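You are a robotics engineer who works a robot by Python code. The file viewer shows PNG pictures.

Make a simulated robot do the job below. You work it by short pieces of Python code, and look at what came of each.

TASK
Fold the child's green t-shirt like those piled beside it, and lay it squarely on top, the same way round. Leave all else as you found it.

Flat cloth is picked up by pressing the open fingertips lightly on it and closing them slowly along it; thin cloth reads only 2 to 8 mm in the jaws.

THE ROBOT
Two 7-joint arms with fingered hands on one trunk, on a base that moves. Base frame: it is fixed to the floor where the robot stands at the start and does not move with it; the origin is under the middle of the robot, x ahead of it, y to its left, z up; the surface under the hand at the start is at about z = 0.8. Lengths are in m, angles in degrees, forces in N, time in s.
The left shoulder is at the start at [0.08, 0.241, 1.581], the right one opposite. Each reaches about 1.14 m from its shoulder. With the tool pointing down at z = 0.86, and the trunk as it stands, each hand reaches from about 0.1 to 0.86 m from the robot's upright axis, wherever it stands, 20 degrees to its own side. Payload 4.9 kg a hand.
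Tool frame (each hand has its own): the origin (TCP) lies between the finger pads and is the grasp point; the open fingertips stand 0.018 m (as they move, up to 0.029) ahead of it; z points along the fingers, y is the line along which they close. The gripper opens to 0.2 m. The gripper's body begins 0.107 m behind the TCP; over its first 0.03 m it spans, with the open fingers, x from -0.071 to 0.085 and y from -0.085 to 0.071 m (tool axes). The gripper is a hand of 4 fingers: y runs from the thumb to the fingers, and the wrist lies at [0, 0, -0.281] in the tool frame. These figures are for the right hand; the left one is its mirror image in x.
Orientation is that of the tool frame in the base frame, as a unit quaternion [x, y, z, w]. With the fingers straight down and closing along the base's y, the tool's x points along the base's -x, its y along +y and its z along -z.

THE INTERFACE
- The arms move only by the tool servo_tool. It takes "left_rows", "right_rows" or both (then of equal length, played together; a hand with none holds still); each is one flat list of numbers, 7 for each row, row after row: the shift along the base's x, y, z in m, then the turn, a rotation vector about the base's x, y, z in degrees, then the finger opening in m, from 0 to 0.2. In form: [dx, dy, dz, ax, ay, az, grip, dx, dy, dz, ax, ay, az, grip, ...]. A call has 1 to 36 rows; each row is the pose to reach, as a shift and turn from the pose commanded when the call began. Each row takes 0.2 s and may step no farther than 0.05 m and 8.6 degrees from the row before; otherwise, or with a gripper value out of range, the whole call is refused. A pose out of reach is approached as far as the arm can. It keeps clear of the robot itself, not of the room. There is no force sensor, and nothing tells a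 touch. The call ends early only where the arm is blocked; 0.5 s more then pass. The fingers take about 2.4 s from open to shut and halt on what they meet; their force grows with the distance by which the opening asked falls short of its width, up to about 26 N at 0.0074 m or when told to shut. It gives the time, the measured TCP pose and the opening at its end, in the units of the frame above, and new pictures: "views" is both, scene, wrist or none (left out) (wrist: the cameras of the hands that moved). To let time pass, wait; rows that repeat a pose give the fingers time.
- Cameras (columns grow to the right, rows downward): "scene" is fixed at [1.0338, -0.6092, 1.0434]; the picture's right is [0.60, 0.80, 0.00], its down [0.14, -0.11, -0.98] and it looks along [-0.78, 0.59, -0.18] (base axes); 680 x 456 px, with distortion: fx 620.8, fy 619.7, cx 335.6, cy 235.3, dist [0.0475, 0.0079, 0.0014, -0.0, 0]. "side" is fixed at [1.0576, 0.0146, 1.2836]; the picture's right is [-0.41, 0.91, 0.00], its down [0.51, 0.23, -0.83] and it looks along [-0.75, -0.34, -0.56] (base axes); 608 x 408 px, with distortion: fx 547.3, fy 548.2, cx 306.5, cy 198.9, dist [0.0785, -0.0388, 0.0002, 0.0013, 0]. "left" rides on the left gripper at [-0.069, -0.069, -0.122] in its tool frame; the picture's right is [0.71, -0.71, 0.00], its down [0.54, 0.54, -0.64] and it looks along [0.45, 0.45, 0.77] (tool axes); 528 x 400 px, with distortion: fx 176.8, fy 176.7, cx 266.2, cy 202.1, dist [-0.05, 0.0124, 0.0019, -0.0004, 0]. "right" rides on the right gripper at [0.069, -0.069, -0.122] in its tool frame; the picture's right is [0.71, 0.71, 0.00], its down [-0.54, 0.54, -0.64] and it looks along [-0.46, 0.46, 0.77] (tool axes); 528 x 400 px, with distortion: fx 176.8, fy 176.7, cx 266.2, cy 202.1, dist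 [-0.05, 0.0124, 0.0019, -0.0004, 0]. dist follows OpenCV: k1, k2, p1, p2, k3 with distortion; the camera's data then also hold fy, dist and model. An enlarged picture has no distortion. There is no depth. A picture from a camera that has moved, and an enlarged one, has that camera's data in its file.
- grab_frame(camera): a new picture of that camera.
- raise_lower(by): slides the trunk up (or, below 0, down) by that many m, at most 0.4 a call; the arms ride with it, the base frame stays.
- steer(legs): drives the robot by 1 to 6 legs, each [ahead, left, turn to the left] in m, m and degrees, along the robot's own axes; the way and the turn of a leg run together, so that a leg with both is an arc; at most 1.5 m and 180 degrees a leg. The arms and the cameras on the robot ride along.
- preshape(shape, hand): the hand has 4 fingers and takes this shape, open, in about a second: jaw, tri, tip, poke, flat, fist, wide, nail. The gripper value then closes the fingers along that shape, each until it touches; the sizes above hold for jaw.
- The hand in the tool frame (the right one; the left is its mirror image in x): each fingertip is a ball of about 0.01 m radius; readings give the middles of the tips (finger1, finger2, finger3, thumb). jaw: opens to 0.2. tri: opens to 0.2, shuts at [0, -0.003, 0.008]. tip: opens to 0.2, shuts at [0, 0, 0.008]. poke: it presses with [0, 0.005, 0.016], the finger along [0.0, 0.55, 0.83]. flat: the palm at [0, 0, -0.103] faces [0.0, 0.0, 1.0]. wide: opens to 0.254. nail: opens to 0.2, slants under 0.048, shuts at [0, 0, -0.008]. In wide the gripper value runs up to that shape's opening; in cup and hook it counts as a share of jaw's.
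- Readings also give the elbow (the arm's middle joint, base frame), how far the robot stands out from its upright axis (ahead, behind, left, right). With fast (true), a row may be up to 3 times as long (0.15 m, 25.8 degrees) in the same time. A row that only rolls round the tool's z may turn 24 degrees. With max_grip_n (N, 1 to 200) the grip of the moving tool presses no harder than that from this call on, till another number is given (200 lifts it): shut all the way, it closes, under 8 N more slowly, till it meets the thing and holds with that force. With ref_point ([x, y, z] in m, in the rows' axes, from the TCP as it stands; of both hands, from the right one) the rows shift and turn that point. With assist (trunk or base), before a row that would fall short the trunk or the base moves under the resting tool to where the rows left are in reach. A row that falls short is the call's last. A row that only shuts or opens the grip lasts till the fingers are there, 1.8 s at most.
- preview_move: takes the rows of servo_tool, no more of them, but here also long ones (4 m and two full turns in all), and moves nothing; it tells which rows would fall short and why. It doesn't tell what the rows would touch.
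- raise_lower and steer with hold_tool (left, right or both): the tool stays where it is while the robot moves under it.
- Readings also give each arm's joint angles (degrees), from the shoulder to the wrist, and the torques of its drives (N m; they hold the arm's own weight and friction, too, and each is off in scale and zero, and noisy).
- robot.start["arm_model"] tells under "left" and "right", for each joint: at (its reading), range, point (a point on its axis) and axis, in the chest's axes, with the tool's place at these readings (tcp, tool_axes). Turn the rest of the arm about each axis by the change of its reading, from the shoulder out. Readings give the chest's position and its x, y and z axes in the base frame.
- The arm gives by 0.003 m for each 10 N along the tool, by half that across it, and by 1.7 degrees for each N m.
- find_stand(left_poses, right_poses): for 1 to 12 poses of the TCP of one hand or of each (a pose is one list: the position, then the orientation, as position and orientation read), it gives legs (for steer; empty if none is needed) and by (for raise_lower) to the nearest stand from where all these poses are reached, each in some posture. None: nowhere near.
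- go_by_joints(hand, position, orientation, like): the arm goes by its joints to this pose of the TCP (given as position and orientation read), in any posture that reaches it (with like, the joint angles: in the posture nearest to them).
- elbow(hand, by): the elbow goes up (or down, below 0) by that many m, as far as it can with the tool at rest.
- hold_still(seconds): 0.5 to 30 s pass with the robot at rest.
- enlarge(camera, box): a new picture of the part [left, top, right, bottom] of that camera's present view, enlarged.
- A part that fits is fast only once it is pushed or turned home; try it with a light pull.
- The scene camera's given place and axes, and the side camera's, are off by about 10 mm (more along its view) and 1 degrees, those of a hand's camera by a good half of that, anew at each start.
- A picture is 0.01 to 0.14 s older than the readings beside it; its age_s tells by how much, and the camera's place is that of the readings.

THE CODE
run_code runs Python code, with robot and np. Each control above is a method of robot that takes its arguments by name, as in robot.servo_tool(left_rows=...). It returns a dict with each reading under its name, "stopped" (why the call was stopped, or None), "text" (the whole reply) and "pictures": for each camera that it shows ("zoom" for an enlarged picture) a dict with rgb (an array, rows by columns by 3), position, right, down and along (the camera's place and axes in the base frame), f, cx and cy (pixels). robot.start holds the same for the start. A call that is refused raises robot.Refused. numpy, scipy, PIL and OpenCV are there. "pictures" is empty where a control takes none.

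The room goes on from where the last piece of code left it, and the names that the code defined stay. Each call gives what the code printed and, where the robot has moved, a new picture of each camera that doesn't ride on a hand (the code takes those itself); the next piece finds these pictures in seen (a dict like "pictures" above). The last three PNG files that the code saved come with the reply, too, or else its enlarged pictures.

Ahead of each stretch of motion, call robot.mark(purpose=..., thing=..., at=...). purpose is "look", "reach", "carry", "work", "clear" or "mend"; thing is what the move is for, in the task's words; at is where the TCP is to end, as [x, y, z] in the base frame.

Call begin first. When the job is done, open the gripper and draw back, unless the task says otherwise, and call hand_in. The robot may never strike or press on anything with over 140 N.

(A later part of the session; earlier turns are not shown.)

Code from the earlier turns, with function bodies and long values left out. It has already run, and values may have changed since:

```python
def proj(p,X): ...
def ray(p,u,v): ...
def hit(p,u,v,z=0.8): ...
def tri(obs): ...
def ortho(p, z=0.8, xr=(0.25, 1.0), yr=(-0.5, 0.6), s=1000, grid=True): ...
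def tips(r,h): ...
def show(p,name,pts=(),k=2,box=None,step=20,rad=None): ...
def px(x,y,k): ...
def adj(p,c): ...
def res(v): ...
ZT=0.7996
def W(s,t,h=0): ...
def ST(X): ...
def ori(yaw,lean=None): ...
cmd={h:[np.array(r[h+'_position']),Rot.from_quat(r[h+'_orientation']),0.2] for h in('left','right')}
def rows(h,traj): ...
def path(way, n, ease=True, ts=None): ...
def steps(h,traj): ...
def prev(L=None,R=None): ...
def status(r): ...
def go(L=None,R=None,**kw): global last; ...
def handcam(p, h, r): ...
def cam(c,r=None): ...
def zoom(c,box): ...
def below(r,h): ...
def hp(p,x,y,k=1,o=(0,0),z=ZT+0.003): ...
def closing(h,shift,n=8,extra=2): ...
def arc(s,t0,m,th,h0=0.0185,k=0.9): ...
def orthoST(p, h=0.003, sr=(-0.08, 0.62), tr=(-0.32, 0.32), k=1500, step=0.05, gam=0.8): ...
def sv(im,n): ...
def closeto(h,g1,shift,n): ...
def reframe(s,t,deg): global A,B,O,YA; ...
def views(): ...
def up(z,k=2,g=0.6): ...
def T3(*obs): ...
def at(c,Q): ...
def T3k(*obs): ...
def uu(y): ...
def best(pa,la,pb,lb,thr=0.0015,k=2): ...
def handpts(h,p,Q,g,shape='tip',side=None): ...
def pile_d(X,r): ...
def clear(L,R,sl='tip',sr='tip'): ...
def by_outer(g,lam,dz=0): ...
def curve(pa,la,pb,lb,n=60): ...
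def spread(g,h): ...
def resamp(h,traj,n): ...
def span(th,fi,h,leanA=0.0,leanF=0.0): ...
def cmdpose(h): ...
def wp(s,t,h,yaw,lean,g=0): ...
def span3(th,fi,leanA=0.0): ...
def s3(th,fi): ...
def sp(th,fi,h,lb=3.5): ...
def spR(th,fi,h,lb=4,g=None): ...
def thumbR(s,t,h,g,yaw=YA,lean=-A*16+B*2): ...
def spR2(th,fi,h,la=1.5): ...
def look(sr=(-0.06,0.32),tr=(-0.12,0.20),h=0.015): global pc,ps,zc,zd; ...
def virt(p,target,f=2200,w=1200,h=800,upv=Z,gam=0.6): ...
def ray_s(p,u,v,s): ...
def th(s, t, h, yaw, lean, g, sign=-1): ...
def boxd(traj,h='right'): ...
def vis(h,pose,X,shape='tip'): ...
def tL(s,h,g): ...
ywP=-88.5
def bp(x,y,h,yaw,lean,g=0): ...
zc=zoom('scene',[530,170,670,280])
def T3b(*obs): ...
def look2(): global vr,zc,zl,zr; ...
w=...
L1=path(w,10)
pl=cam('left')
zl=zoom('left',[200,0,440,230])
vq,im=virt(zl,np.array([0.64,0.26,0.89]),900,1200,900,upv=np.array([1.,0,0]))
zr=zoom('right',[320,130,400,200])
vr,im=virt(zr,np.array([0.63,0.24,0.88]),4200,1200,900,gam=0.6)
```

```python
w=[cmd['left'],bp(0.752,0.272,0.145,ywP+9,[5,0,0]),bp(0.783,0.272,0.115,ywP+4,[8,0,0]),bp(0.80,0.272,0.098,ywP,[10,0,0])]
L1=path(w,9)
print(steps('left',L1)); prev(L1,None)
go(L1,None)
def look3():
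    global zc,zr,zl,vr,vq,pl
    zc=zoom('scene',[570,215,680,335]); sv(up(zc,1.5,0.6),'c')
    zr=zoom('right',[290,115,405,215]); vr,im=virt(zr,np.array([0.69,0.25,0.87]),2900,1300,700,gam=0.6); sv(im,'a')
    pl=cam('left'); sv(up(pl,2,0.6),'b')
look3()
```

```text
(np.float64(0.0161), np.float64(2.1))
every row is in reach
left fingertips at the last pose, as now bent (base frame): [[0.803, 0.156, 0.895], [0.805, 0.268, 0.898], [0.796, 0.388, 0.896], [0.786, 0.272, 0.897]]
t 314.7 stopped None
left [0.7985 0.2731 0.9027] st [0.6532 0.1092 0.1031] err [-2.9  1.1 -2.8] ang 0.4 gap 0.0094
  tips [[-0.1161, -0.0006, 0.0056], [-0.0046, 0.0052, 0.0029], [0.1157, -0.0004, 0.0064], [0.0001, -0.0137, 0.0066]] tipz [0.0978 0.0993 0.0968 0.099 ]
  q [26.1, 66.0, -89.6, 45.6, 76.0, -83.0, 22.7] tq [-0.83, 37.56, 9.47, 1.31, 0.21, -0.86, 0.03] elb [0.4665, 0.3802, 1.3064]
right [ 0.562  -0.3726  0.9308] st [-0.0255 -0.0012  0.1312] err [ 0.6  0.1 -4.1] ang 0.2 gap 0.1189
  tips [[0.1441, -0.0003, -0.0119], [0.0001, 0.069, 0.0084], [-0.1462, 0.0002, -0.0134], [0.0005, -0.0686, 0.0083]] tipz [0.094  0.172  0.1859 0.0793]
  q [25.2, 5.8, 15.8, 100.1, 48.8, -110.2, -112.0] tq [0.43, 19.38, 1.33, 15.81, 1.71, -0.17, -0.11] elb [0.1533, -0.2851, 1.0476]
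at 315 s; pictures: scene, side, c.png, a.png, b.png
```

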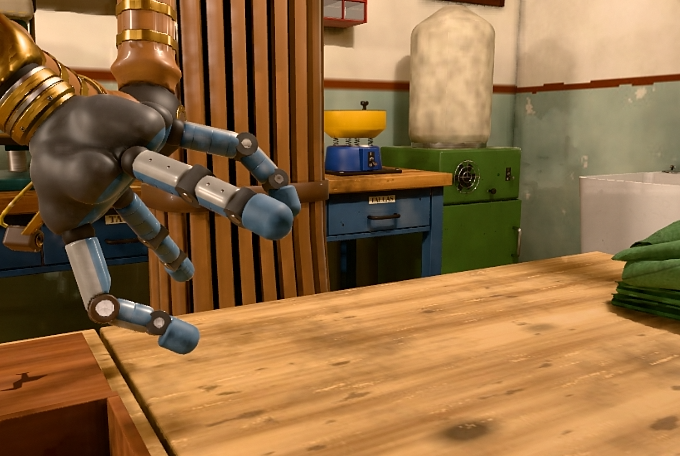

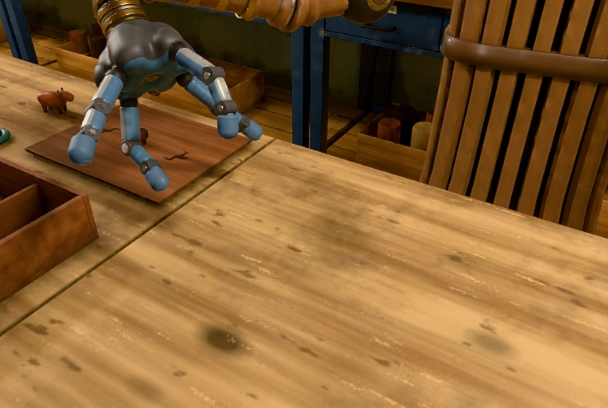

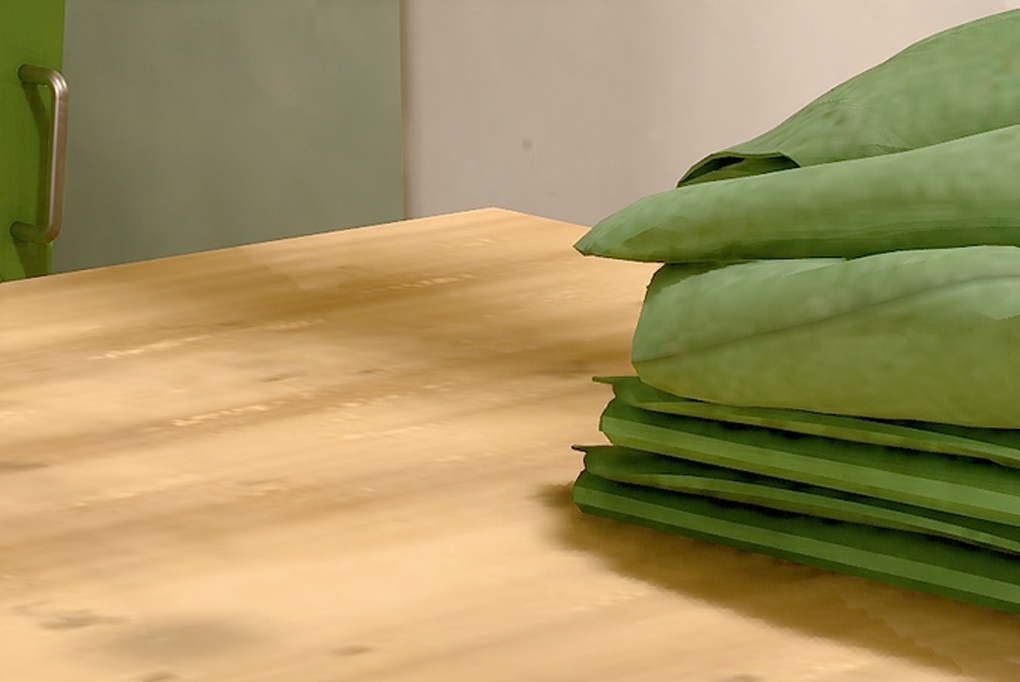

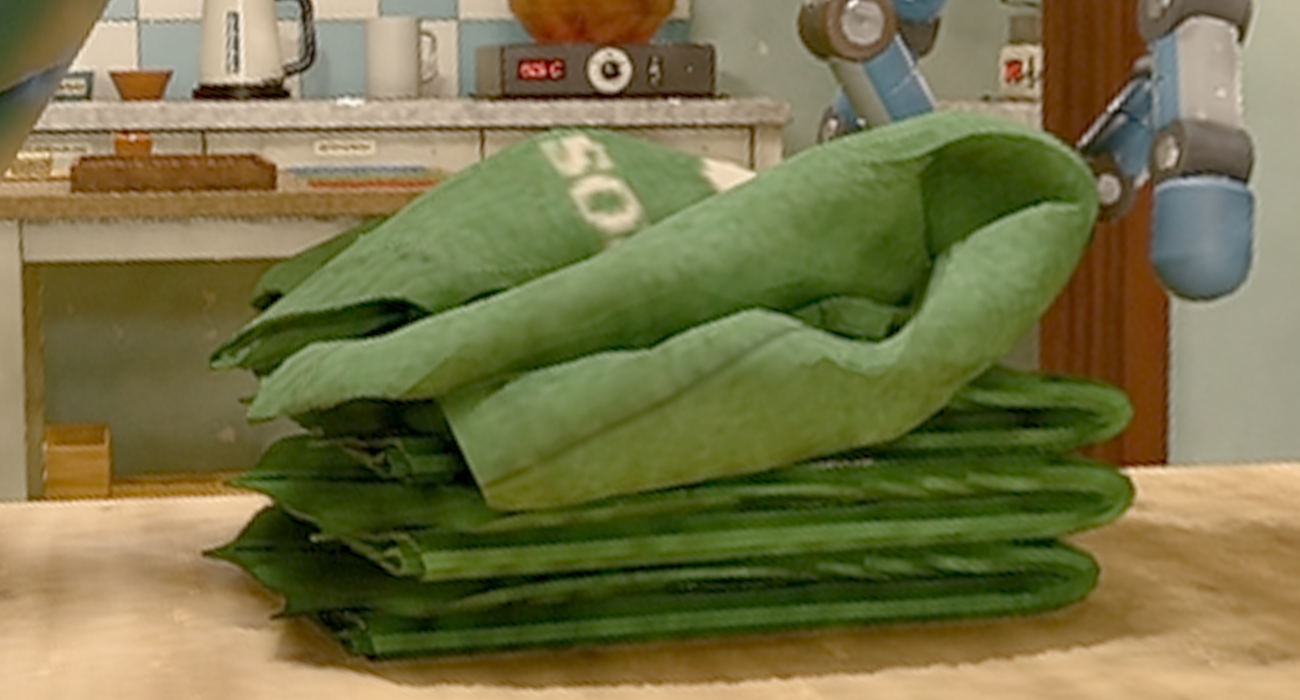

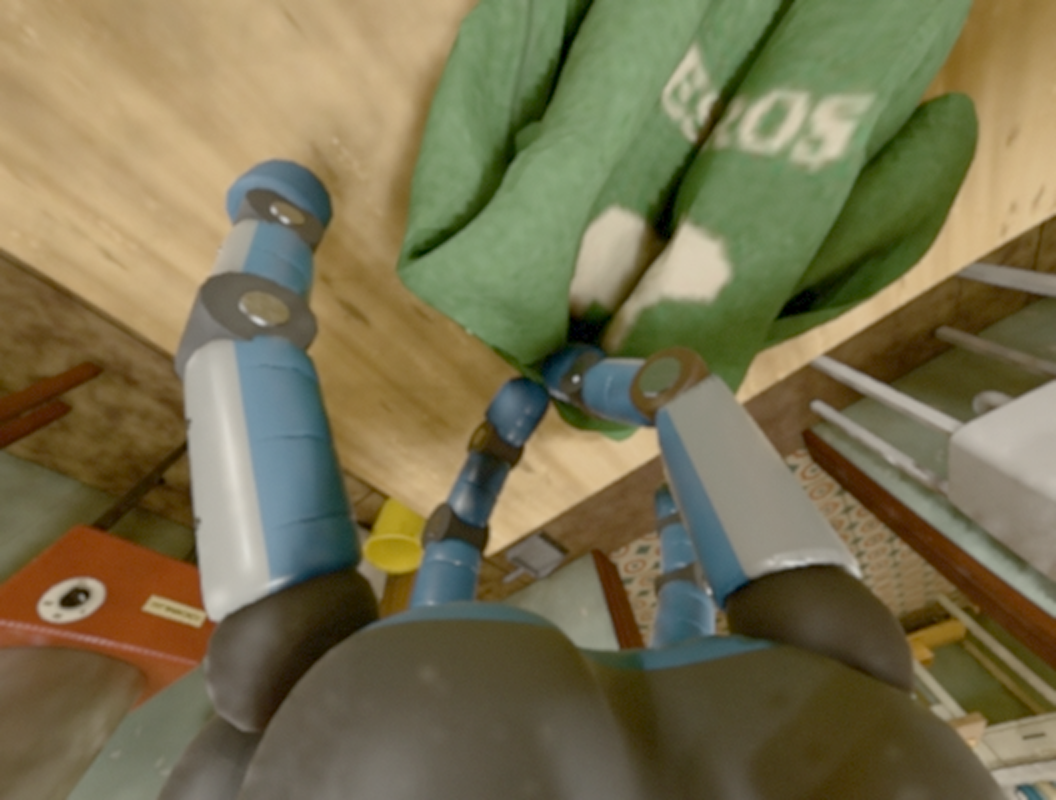

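```python
def G(p,g=0.6): return dict(p,rgb=(255*(p['rgb']/255.)**g).astype('u1'))
zl=zoom('left',[190,0,500,235]); sv(ortho(G(zl),0.885,(0.56,0.86),(0.10,0.46),2600),'a')
print(zl['position'])
sv(up(zl,2,0.6),'b')
```

```text
[0.75608729 0.1948263  1.03124261]
at 315 s; pictures: a.png, b.png
```

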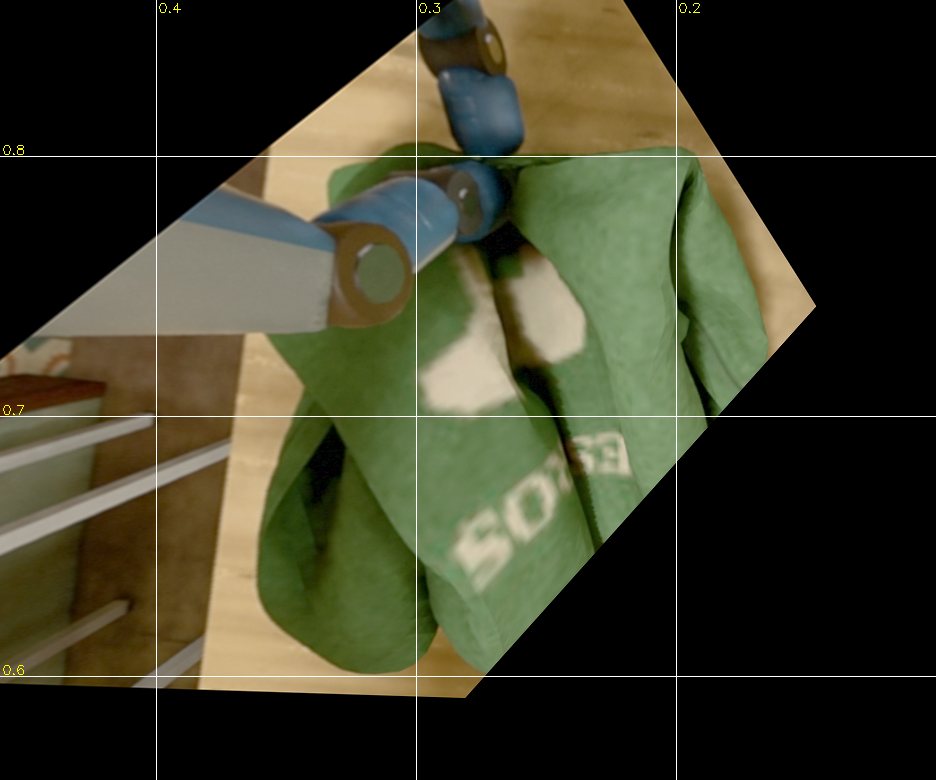

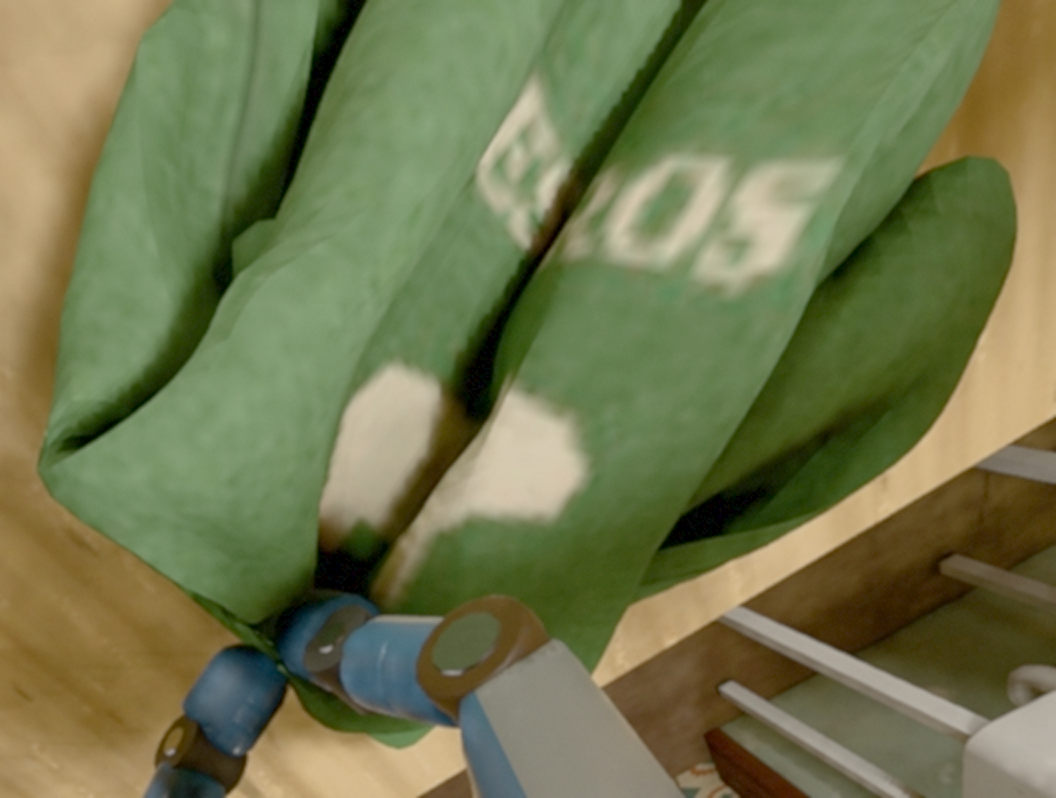

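```python
def thb(x,y,h,yaw,lean,g,sign=-1):
    Q=ori(yaw,np.array(lean,float)); return (np.array([x,y,ZT+h])-Q.apply([0,sign*(0.01+g/2),0.008]),Q,g)
L0=path([cmd['left'],bp(0.806,0.273,0.083,ywP,[10,0,0])],3)
L0+=[thb(0.796,0.273,0.085,ywP,[9,0,0],0.012),thb(0.795,0.273,0.088,ywP,[8,0,0],0.026),thb(0.794,0.273,0.10,ywP,[6,0,0],0.036),thb(0.79,0.273,0.12,ywP,[4,0,0],0.042)]
endL=bp(0.70,0.40,0.19,-150,[0,22,0],0.07)
L1=L0+path([L0[-1],bp(0.78,0.30,0.175,ywP-10,[0,4,0],0.055),endL],21)
endR=bp(0.52,0.13,0.125,-75,[-40,-14,0],0.07)
R1=path([cmd['right'],bp(0.53,-0.14,0.17,-38,[-24,-30,0],0.09),endR],28)
print(steps('left',L1),steps('right',R1)); o=clear(L1,R1); prev(L1,R1)
PT=[np.array(x) for x in ([0.60,0.18,0.86],[0.60,0.27,0.87],[0.60,0.36,0.87],[0.7,0.27,0.91],[0.80,0.19,0.89],[0.80,0.36,0.89],[0.7,0.36,0.87],[0.7,0.17,0.85])]
print(vis('left',endL,PT)); print(vis('right',endR,PT))
```

```text
(np.float64(0.0208), np.float64(4.0)) (np.float64(0.0224), np.float64(3.3))
hands [504, 498, 490, 456, 447, 435, 418, 400, 381, 361, 341, 322, 304, 286, 270, 254, 240, 228, 217, 209, 195, 180, 167, 156, 147, 140, 134, 130]
pile [24, 18, 14, 14, 17, 29, 49, 58, 71, 84, 96, 103, 105, 106, 107, 108, 108, 109, 110, 112, 114, 116, 119, 121, 114, 105, 97, 91]
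lowL [78, 72, 67, 66, 68, 80, 102, 112, 125, 139, 153, 160, 162, 163, 164, 165, 166, 166, 166, 166, 165, 165, 164, 164, 163, 162, 162, 161]
lowR [72, 77, 81, 86, 91, 96, 101, 106, 110, 114, 117, 120, 122, 122, 122, 121, 119, 117, 114, 111, 108, 104, 100, 96, 92, 88, 84, 81]
every row is in reach
left fingertips at the last pose, as now bent (base frame): [[0.599, 0.347, 1.009], [0.698, 0.396, 0.992], [0.8, 0.454, 0.965], [0.692, 0.412, 0.982]]
right fingertips at the last pose, as now bent (base frame): [[0.467, 0.265, 0.943], [0.57, 0.142, 0.967], [0.546, -0.015, 0.93], [0.47, 0.119, 0.874]]
[(155, 87, 25), (191, 74, 38), (249, 52, 38), (209, 156, 29), (207, 196, 20), (281, 200, 23), (271, 139, 18), (188, 144, 25)]
[(288, 145, 35), (350, 107, 30), (417, 56, 12), (357, 158, 18), (315, 188, 21), (380, 143, 14), (389, 109, 16), (291, 167, 31)]
at 315 s; pictures: scene, side
```

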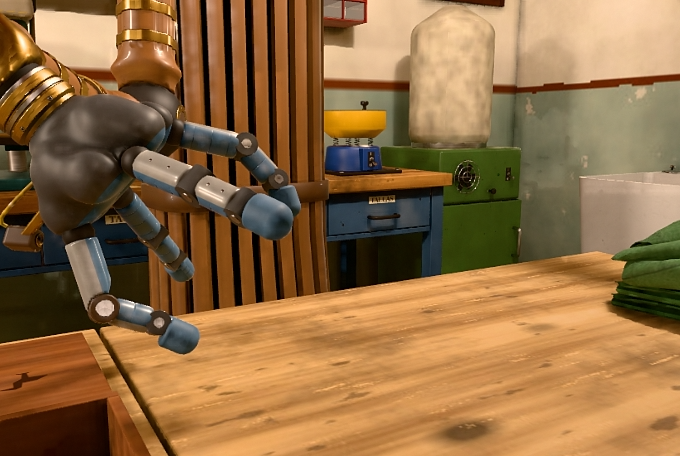

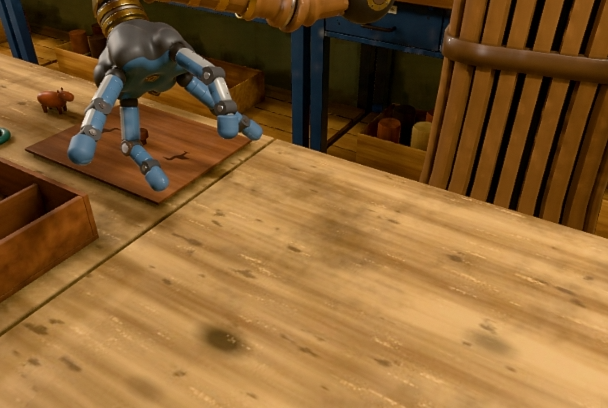

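```python
robot.mark(purpose='clear',thing="green t-shirt (fold edge)",at=[float(x) for x in L0[-1][0]])
go(L1[:9],None)
zr0=zoom('right',[290,115,405,215]); vr0,im=virt(zr0,np.array([0.69,0.25,0.87]),2900,1300,700,gam=0.6); sv(im,'a')
R1=path([cmd['right'],bp(0.53,-0.14,0.17,-38,[-24,-30,0],0.09),endR],22)
L2=path([cmd['left'],bp(0.775,0.31,0.18,ywP-14,[0,6,0],0.055),endL],22)
print(steps('left',L2),steps('right',R1))
robot.mark(purpose='mend',thing="green t-shirt (pleat and side folds that opened in the carry)",at=[float(x) for x in endR[0]])
go(L2,R1)
zl=zoom('left',[110,20,330,230]); sv(ortho(G(zl),0.885,(0.54,0.86),(0.10,0.44),2600),'b')
zr=zoom('right',[260,30,440,210]); vr,im=virt(zr,np.array([0.63,0.26,0.87]),1300,1300,750,gam=0.6); sv(im,'c')
```

```text
t 317.1 stopped None
left [0.8068 0.2828 0.9433] st [0.6643 0.1155 0.1437] err [-0.3  0.6 -4.7] ang 0.3 gap 0.0466
  tips [[-0.1452, 0.0001, -0.0127], [0.0001, 0.0331, 0.0085], [0.1464, 0.0005, -0.0125], [-0.0003, -0.0329, 0.0079]] tipz [0.1597 0.1337 0.1528 0.1373]
  q [35.1, 67.8, -91.1, 61.3, 73.0, -80.3, 26.6] tq [-1.67, 36.19, 12.16, 1.93, 0.33, -0.81, 0.0] elb [0.4432, 0.4459, 1.3205]
right [ 0.5605 -0.3723  0.9309] st [-0.0255 -0.0027  0.1313] err [-0.9  0.4 -4. ] ang 0.2 gap 0.1189
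  tips [[0.1441, -0.0003, -0.0119], [0.0001, 0.069, 0.0084], [-0.1462, 0.0002, -0.0134], [0.0005, -0.0686, 0.0083]] tipz [0.0941 0.1721 0.186  0.0794]
  q [25.2, 5.8, 15.8, 100.0, 48.8, -110.2, -112.0] tq [-0.36, 19.41, 1.0, 15.97, 1.51, 0.09, 0.01] elb [0.1533, -0.2851, 1.0476]
(np.float64(0.0125), np.float64(3.5)) (np.float64(0.0285), np.float64(4.2))
t 322.6 stopped None
left [0.6995 0.403  0.993 ] st [ 0.7621 -0.0125  0.1934] err [-0.5  0.  -4. ] ang 0.4 gap 0.0692
  tips [[-0.1452, 0.0001, -0.0127], [-0.0006, 0.0454, 0.0098], [0.1464, 0.0005, -0.0125], [-0.0003, -0.0442, 0.009]] tipz [0.2332 0.199  0.1769 0.1709]
  q [64.3, 65.8, -90.9, 80.3, 87.5, -79.4, -45.5] tq [-1.14, 31.19, 13.8, 3.36, 0.84, -0.58, 0.11] elb [0.2945, 0.5879, 1.3079]
right [0.5134 0.1297 0.9274] st [ 0.4586 -0.1437  0.1278] err [-1.5  1.5 -3.1] ang 0.4 gap 0.0687
  tips [[0.1462, 0.0, -0.0144], [0.0004, 0.0451, 0.008], [-0.1466, 0.0001, -0.0131], [-0.0002, -0.0438, 0.008]] tipz [0.1463 0.152  0.1298 0.0926]
  q [-1.0, -9.3, -44.0, 115.3, -23.2, -69.3, 28.0] tq [0.44, 7.98, 0.13, 17.78, -0.48, 1.26, -0.01] elb [0.0369, -0.2123, 1.0464]
at 323 s; pictures: scene, side, a.png, b.png, c.png
```

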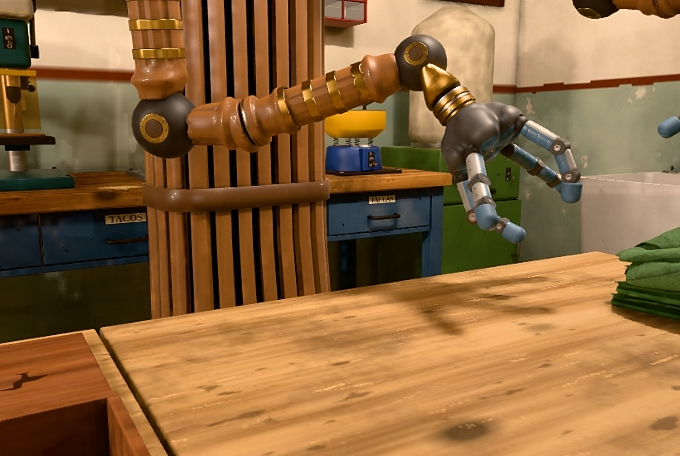

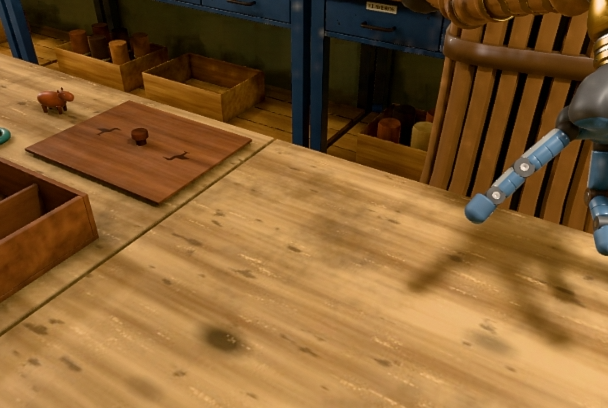

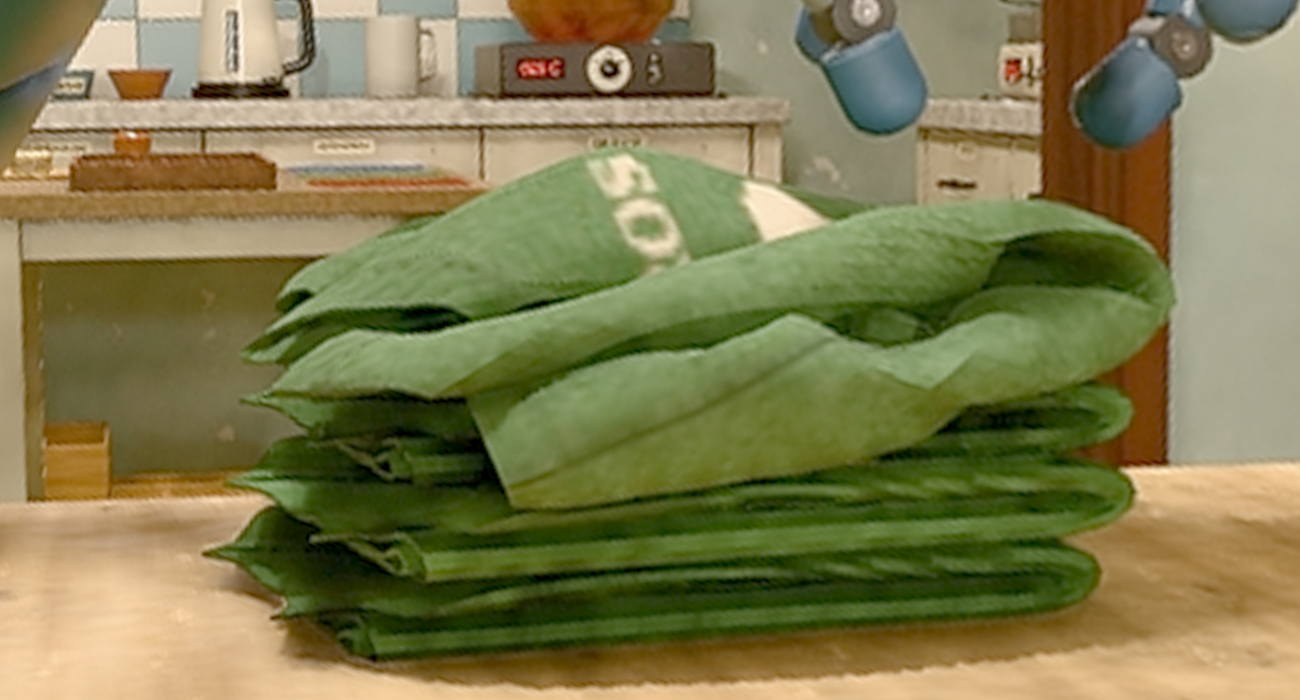

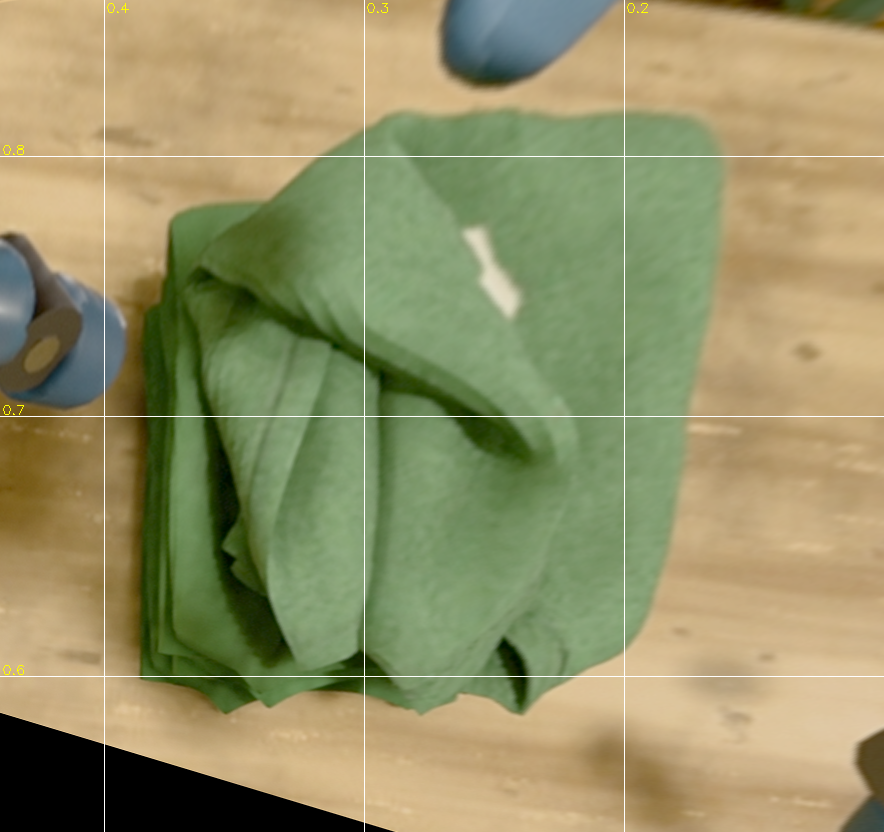

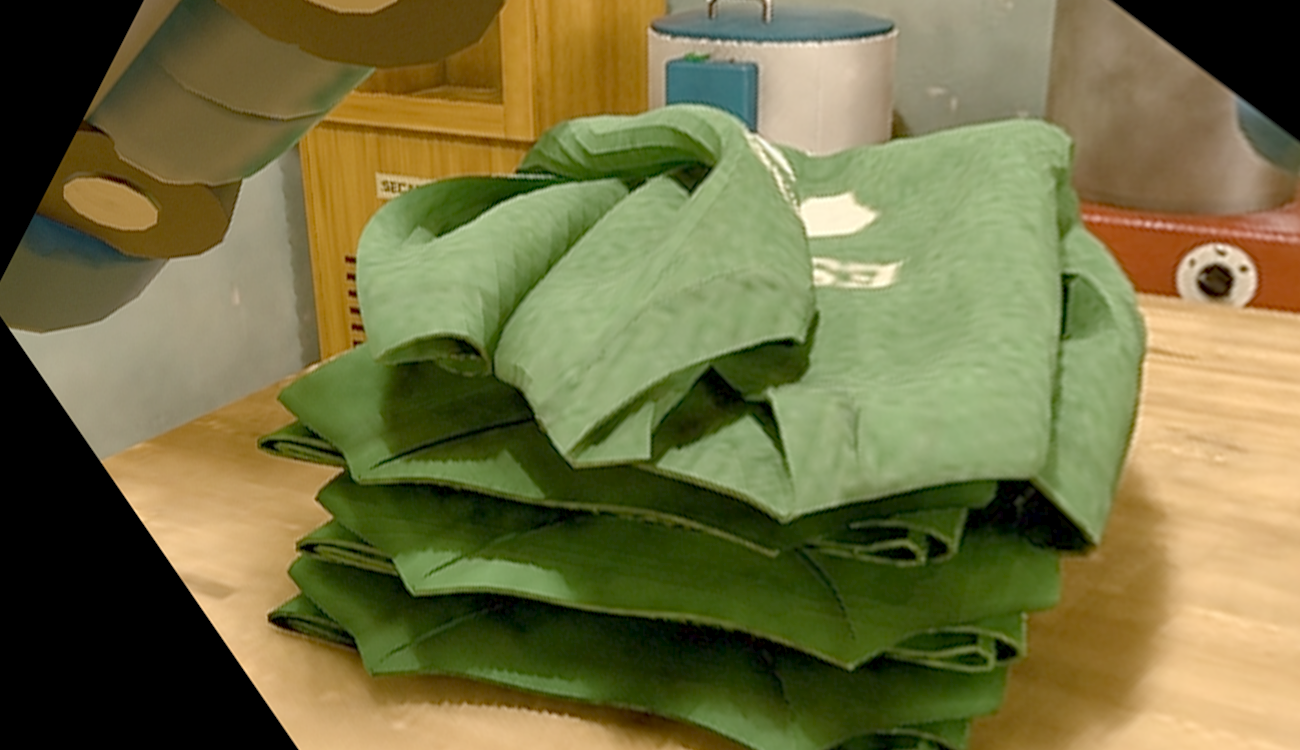

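```python
zl=zoom('left',[140,40,300,215]); vq,im=virt(zl,np.array([0.69,0.29,0.885]),1500,1300,900,gam=0.6); sv(im,'a')
zr=zoom('right',[300,70,420,190]); vr,im=virt(zr,np.array([0.65,0.28,0.885]),2200,1300,750,gam=0.6); sv(im,'b')
zc=zoom('scene',[600,215,680,325]); sv(up(zc,1.6,0.6),'c')
print(zl['position'],zr['position'])
```

```text
[0.59985562 0.46648722 1.09637723] [0.37074291 0.1603161  0.97498622]
at 323 s; pictures: a.png, b.png, c.png
```

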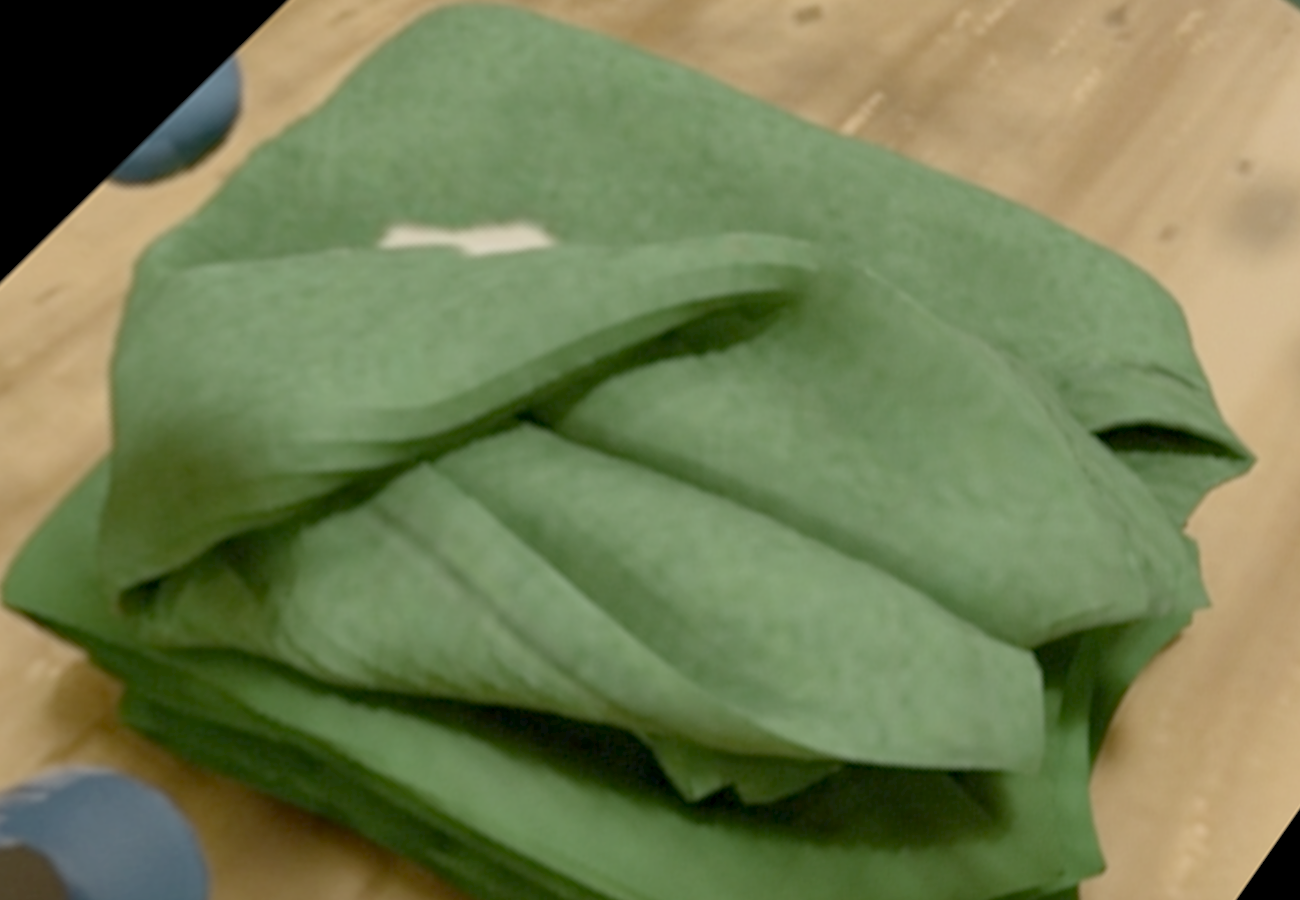

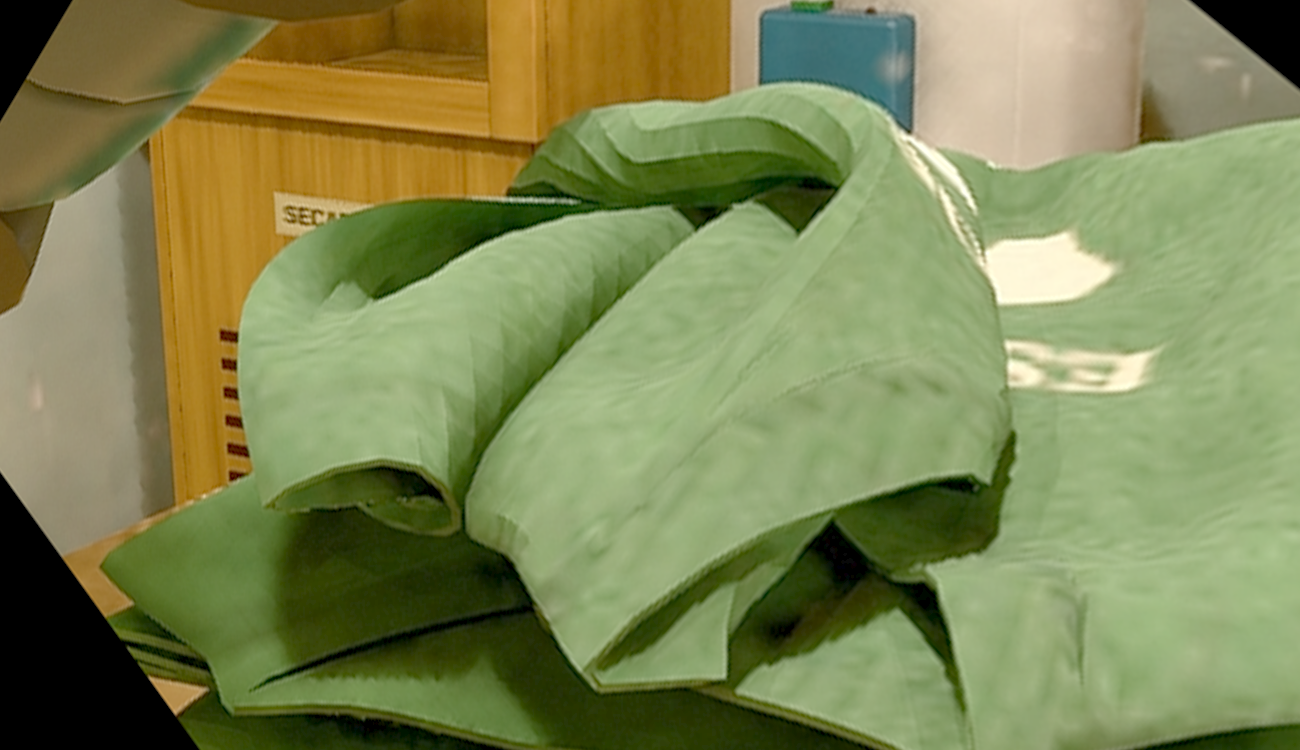

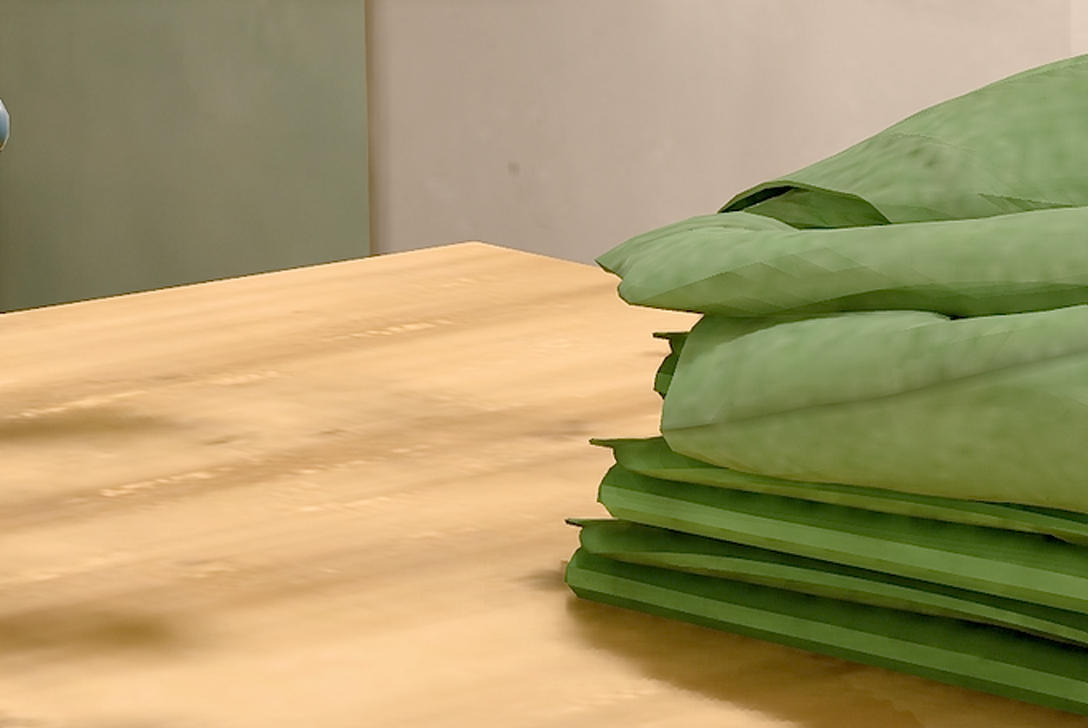

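```python
for nm,o in dict(tubeEndL=((vq,1035,770,1),(vr,270,505,1)),tubeEndR=((vq,1038,652,1),(vr,455,500,1)),neckL=((vq,1208,603,1),(vr,597,690,1)),neckR=((vq,1254,462,1),(vr,975,770,1)),
  apexIn=((vq,800,295,1),(vr,845,185,1)),apexTop=((vq,790,240,1),(vr,850,100,1)),v1=((vq,528,420,1),(vr,695,228,1)),v2=((vq,730,350,1),(vr,797,235,1)),shL=((vq,1140,612,1),(vr,510,557,1)),
  collarR=((vq,1100,433,1),(vr,930,570,1)),pileNeckL=((vq,1102,868,1),(vr,235,712,1)),corner=((vq,118,600,1),(vr,508,193,1)),Stop=((vr0,612,155,1),(vr,900,135,1))).items():
    print(nm,T3b(*o))
```

```text
tubeEndL (array([0.6037, 0.3164, 0.075 ]), [0.0013, 0.0013])
tubeEndR (array([0.6107, 0.2928, 0.0762]), [0.002, 0.002])
neckL (array([0.5849, 0.2599, 0.0663]), [0.0012, 0.0012])
neckR (array([0.5848, 0.215 , 0.0643]), [0.002, 0.002])
apexIn (array([0.6735, 0.2598, 0.1095]), [0.0012, 0.0012])
apexTop (array([0.6763, 0.2601, 0.1218]), [0.001, 0.001])
v1 (array([0.7118, 0.2986, 0.0922]), [0.0006, 0.0006])
v2 (array([0.6829, 0.2701, 0.0994]), [0.0008, 0.0008])
shL (array([0.5962, 0.2767, 0.0764]), [0.0011, 0.0011])
collarR (array([0.6159, 0.23  , 0.0735]), [0.0027, 0.0027])
pileNeckL (array([0.588 , 0.314 , 0.0517]), [0.0022, 0.0022])
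corner (array([0.7618, 0.3613, 0.0823]), [0.0025, 0.0025])
Stop (array([0.6797, 0.2525, 0.1199]), [0.0026, 0.0026])
at 323 s; pictures: none, as the robot has not moved
```

```python
ywG=-178
w=[cmd['left'],bp(0.675,0.30,0.175,-170,[-7,14,0],0.05),bp(0.662,0.260,0.14,ywG,[-10,10,0],0.042),bp(0.662,0.258,0.103,ywG,[-10,10,0],0.042)]
L1=path(w,13)
L2=[bp(0.662,0.258,0.103,ywG,[-10,10,0],g) for g in (0.03,0.018,0.006,0.0)]
L3=path([L2[-1],bp(0.665,0.295,0.122,ywG,[-10,22,0],0),bp(0.672,0.335,0.116,ywG,[-9,34,0],0),bp(0.675,0.352,0.106,ywG,[-8,40,0],0)],11)
print(steps('left',L1+L2+L3)); o=clear(L1+L2+L3,None); prev(L1+L2+L3,None)
```

```text
(np.float64(0.0232), np.float64(3.9))
hands [123, 114, 103, 91, 77, 64, 51, 39, 26, 22, 26, 32, 36, 36, 36, 36, 59, 58, 58, 58, 60, 65, 72, 81, 89, 95, 101, 105]
pile [91, 91, 91, 91, 91, 91, 91, 91, 80, 67, 53, 38, 26, 27, 28, 29, 24, 27, 31, 35, 38, 39, 38, 36, 34, 32, 28, 25]
lowL [162, 162, 161, 160, 159, 156, 153, 149, 138, 124, 110, 96, 83, 85, 85, 85, 73, 78, 83, 88, 92, 93, 93, 92, 90, 88, 85, 82]
lowR [81, 81, 81, 81, 81, 81, 81, 81, 81, 81, 81, 81, 81, 81, 81, 81, 81, 81, 81, 81, 81, 81, 81, 81, 81, 81, 81, 81]
every row is in reach
left fingertips at the last pose, as now bent (base frame): [[0.527, 0.355, 0.902], [0.674, 0.317, 0.93], [0.816, 0.376, 0.933], [0.675, 0.386, 0.873]]
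at 323 s; pictures: scene, side
```

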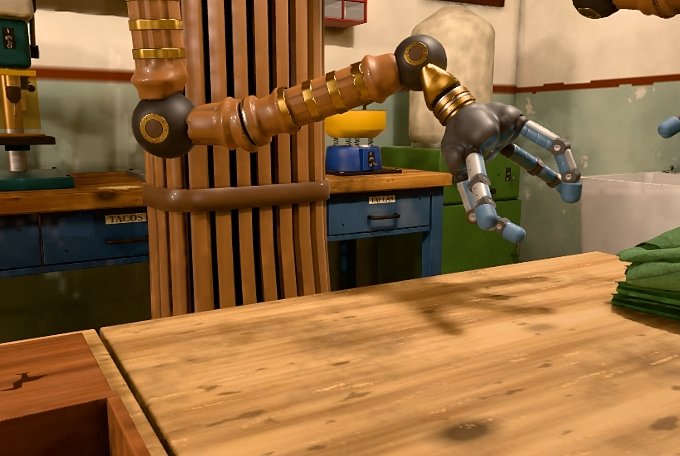

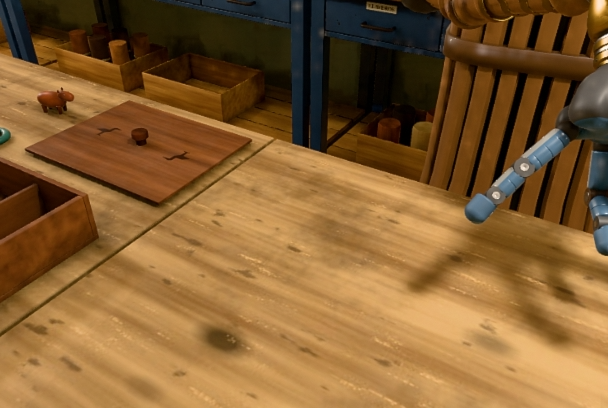

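```python
robot.mark(purpose='mend',thing="green t-shirt (left side fold that rolled inward)",at=[float(x) for x in L3[-1][0]])
go(L1+L2,None)
def look4(zb=[260,30,440,210]):
    global zr,vr,pl
    zr=zoom('right',zb); vr,im=virt(zr,np.array([0.63,0.265,0.875]),1400,1300,750,gam=0.6); sv(im,'a')
    pl=cam('left'); sv(up(pl,2,0.6),'b')
look4()
```

```text
t 327.5 stopped None
left [0.6588 0.26   0.9072] st [ 0.614  -0.0255  0.1076] err [-1.8  0.6 -3.2] ang 0.4 gap 0.0169
  tips [[-0.1202, 0.0002, 0.004], [0.0001, 0.0068, 0.0007], [0.1244, -0.0009, 0.0031], [-0.0001, -0.0124, 0.0043]] tipz [0.0843 0.1082 0.1246 0.1012]
  q [62.3, 61.2, -105.9, 100.2, 58.7, -67.2, -43.8] tq [-1.48, 24.7, 13.31, 4.54, 0.12, -0.22, 0.02] elb [0.2962, 0.5663, 1.2663]
right [0.5134 0.1298 0.9275] st [ 0.4587 -0.1437  0.1279] err [-1.5  1.6 -3. ] ang 0.3 gap 0.0687
  tips [[0.1462, 0.0, -0.0144], [0.0004, 0.0451, 0.008], [-0.1466, 0.0001, -0.0131], [-0.0002, -0.0438, 0.008]] tipz [0.1463 0.1521 0.1299 0.0927]
  q [-1.0, -9.1, -44.1, 115.3, -23.2, -69.5, 28.1] tq [-0.19, 8.42, -0.33, 17.59, -0.48, 1.15, 0.02] elb [0.0377, -0.2132, 1.0448]
at 328 s; pictures: scene, side, a.png, b.png
```

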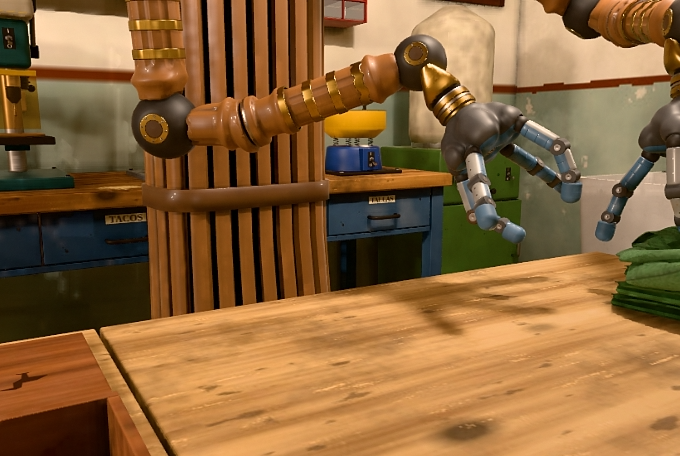

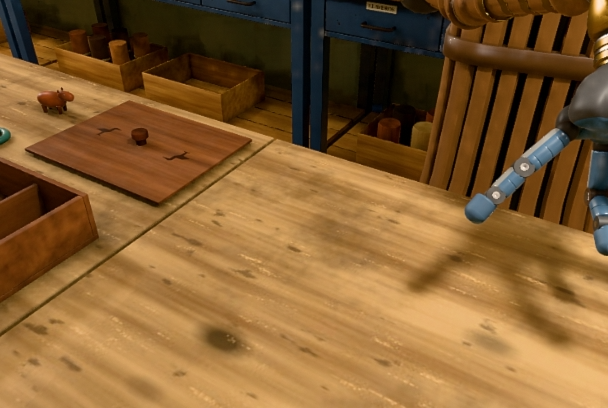

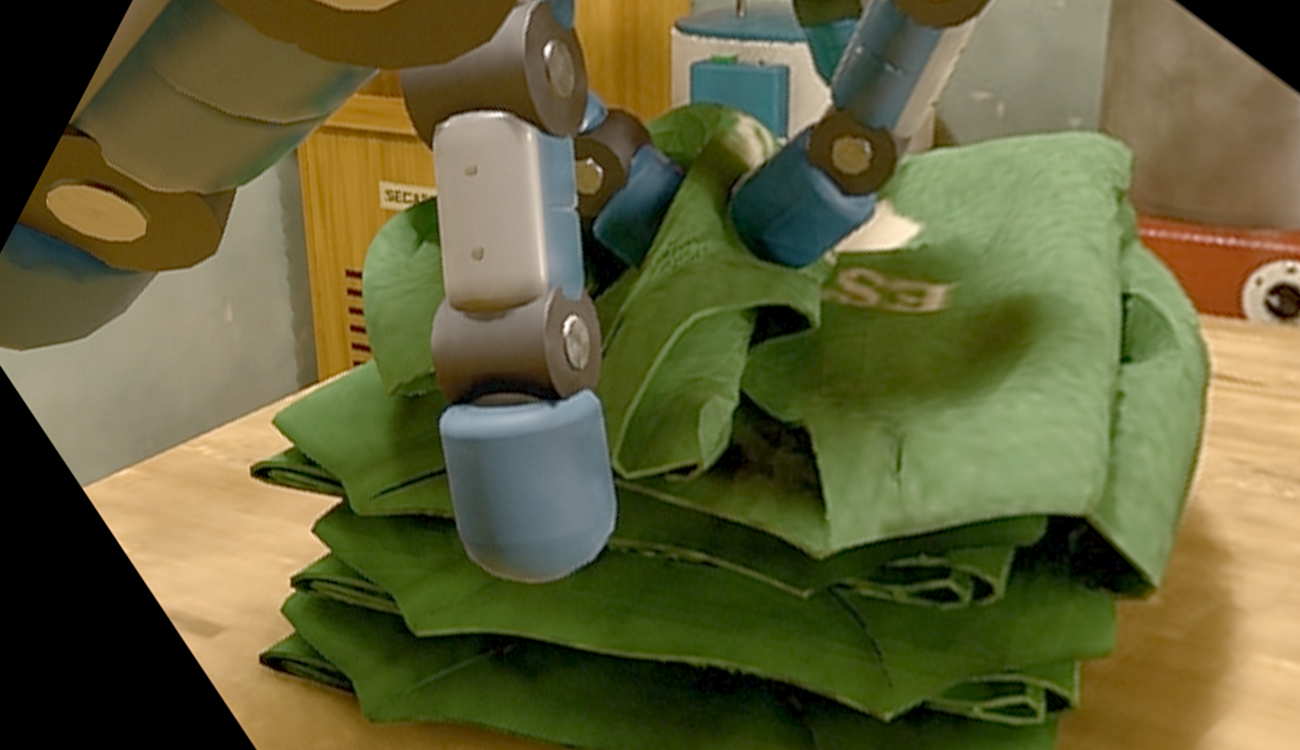

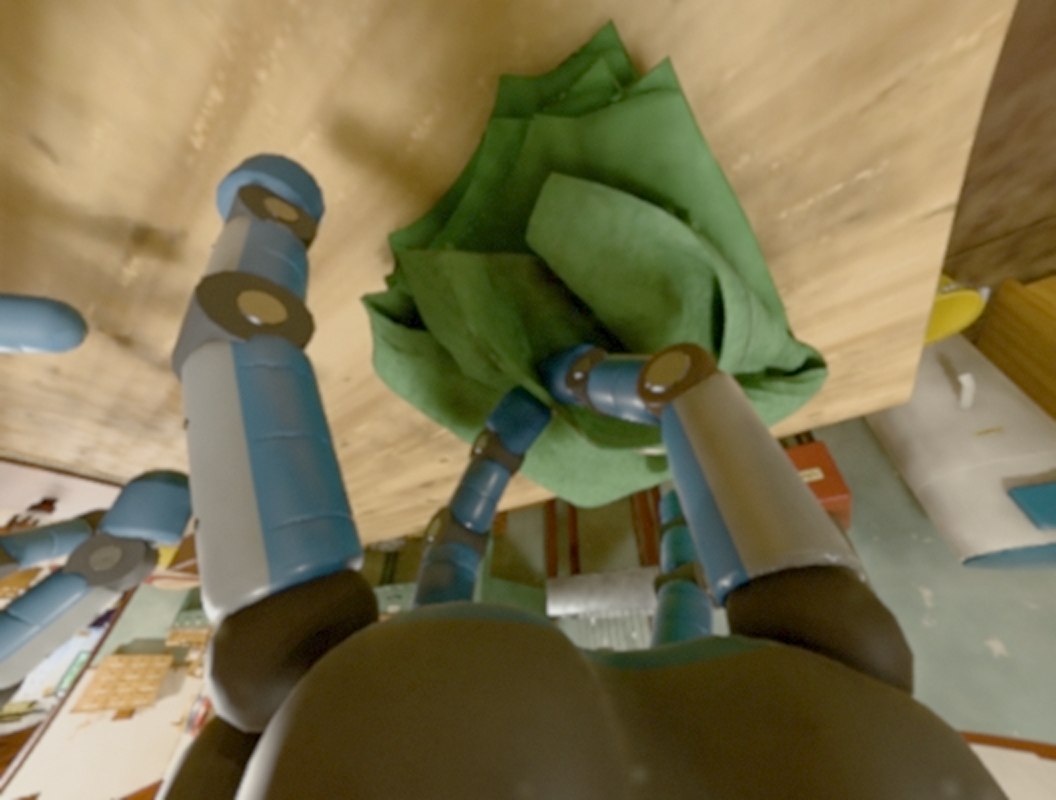

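```python
go(L3,None)
look4()
```

```text
t 330.2 stopped None
left [0.6724 0.3579 0.906 ] st [ 0.7127 -0.0306  0.1064] err [-1.6  0.8 -5.7] ang 0.2 gap 0.0165
  tips [[-0.1161, -0.0004, 0.0059], [0.0002, 0.0078, 0.0035], [0.1143, -0.0002, 0.0054], [0.0004, -0.0121, 0.0053]] tipz [0.0897 0.1088 0.114  0.0946]
  q [71.2, 54.5, -94.6, 75.9, 97.4, -67.4, -91.2] tq [-1.4, 27.23, 12.32, 5.43, 1.18, -0.45, 0.11] elb [0.2368, 0.5713, 1.2325]
right [0.5136 0.1299 0.9275] st [ 0.4588 -0.1436  0.1279] err [-1.3  1.7 -3. ] ang 0.3 gap 0.0687
  tips [[0.1462, 0.0, -0.0144], [0.0004, 0.0451, 0.008], [-0.1466, 0.0001, -0.0131], [-0.0002, -0.0438, 0.008]] tipz [0.1463 0.1521 0.13   0.0927]
  q [-1.0, -9.2, -44.1, 115.3, -23.2, -69.4, 28.1] tq [-0.45, 7.87, -0.03, 17.84, -0.58, 1.17, 0.0] elb [0.037, -0.214, 1.0441]
at 331 s; pictures: scene, side, a.png, b.png
```

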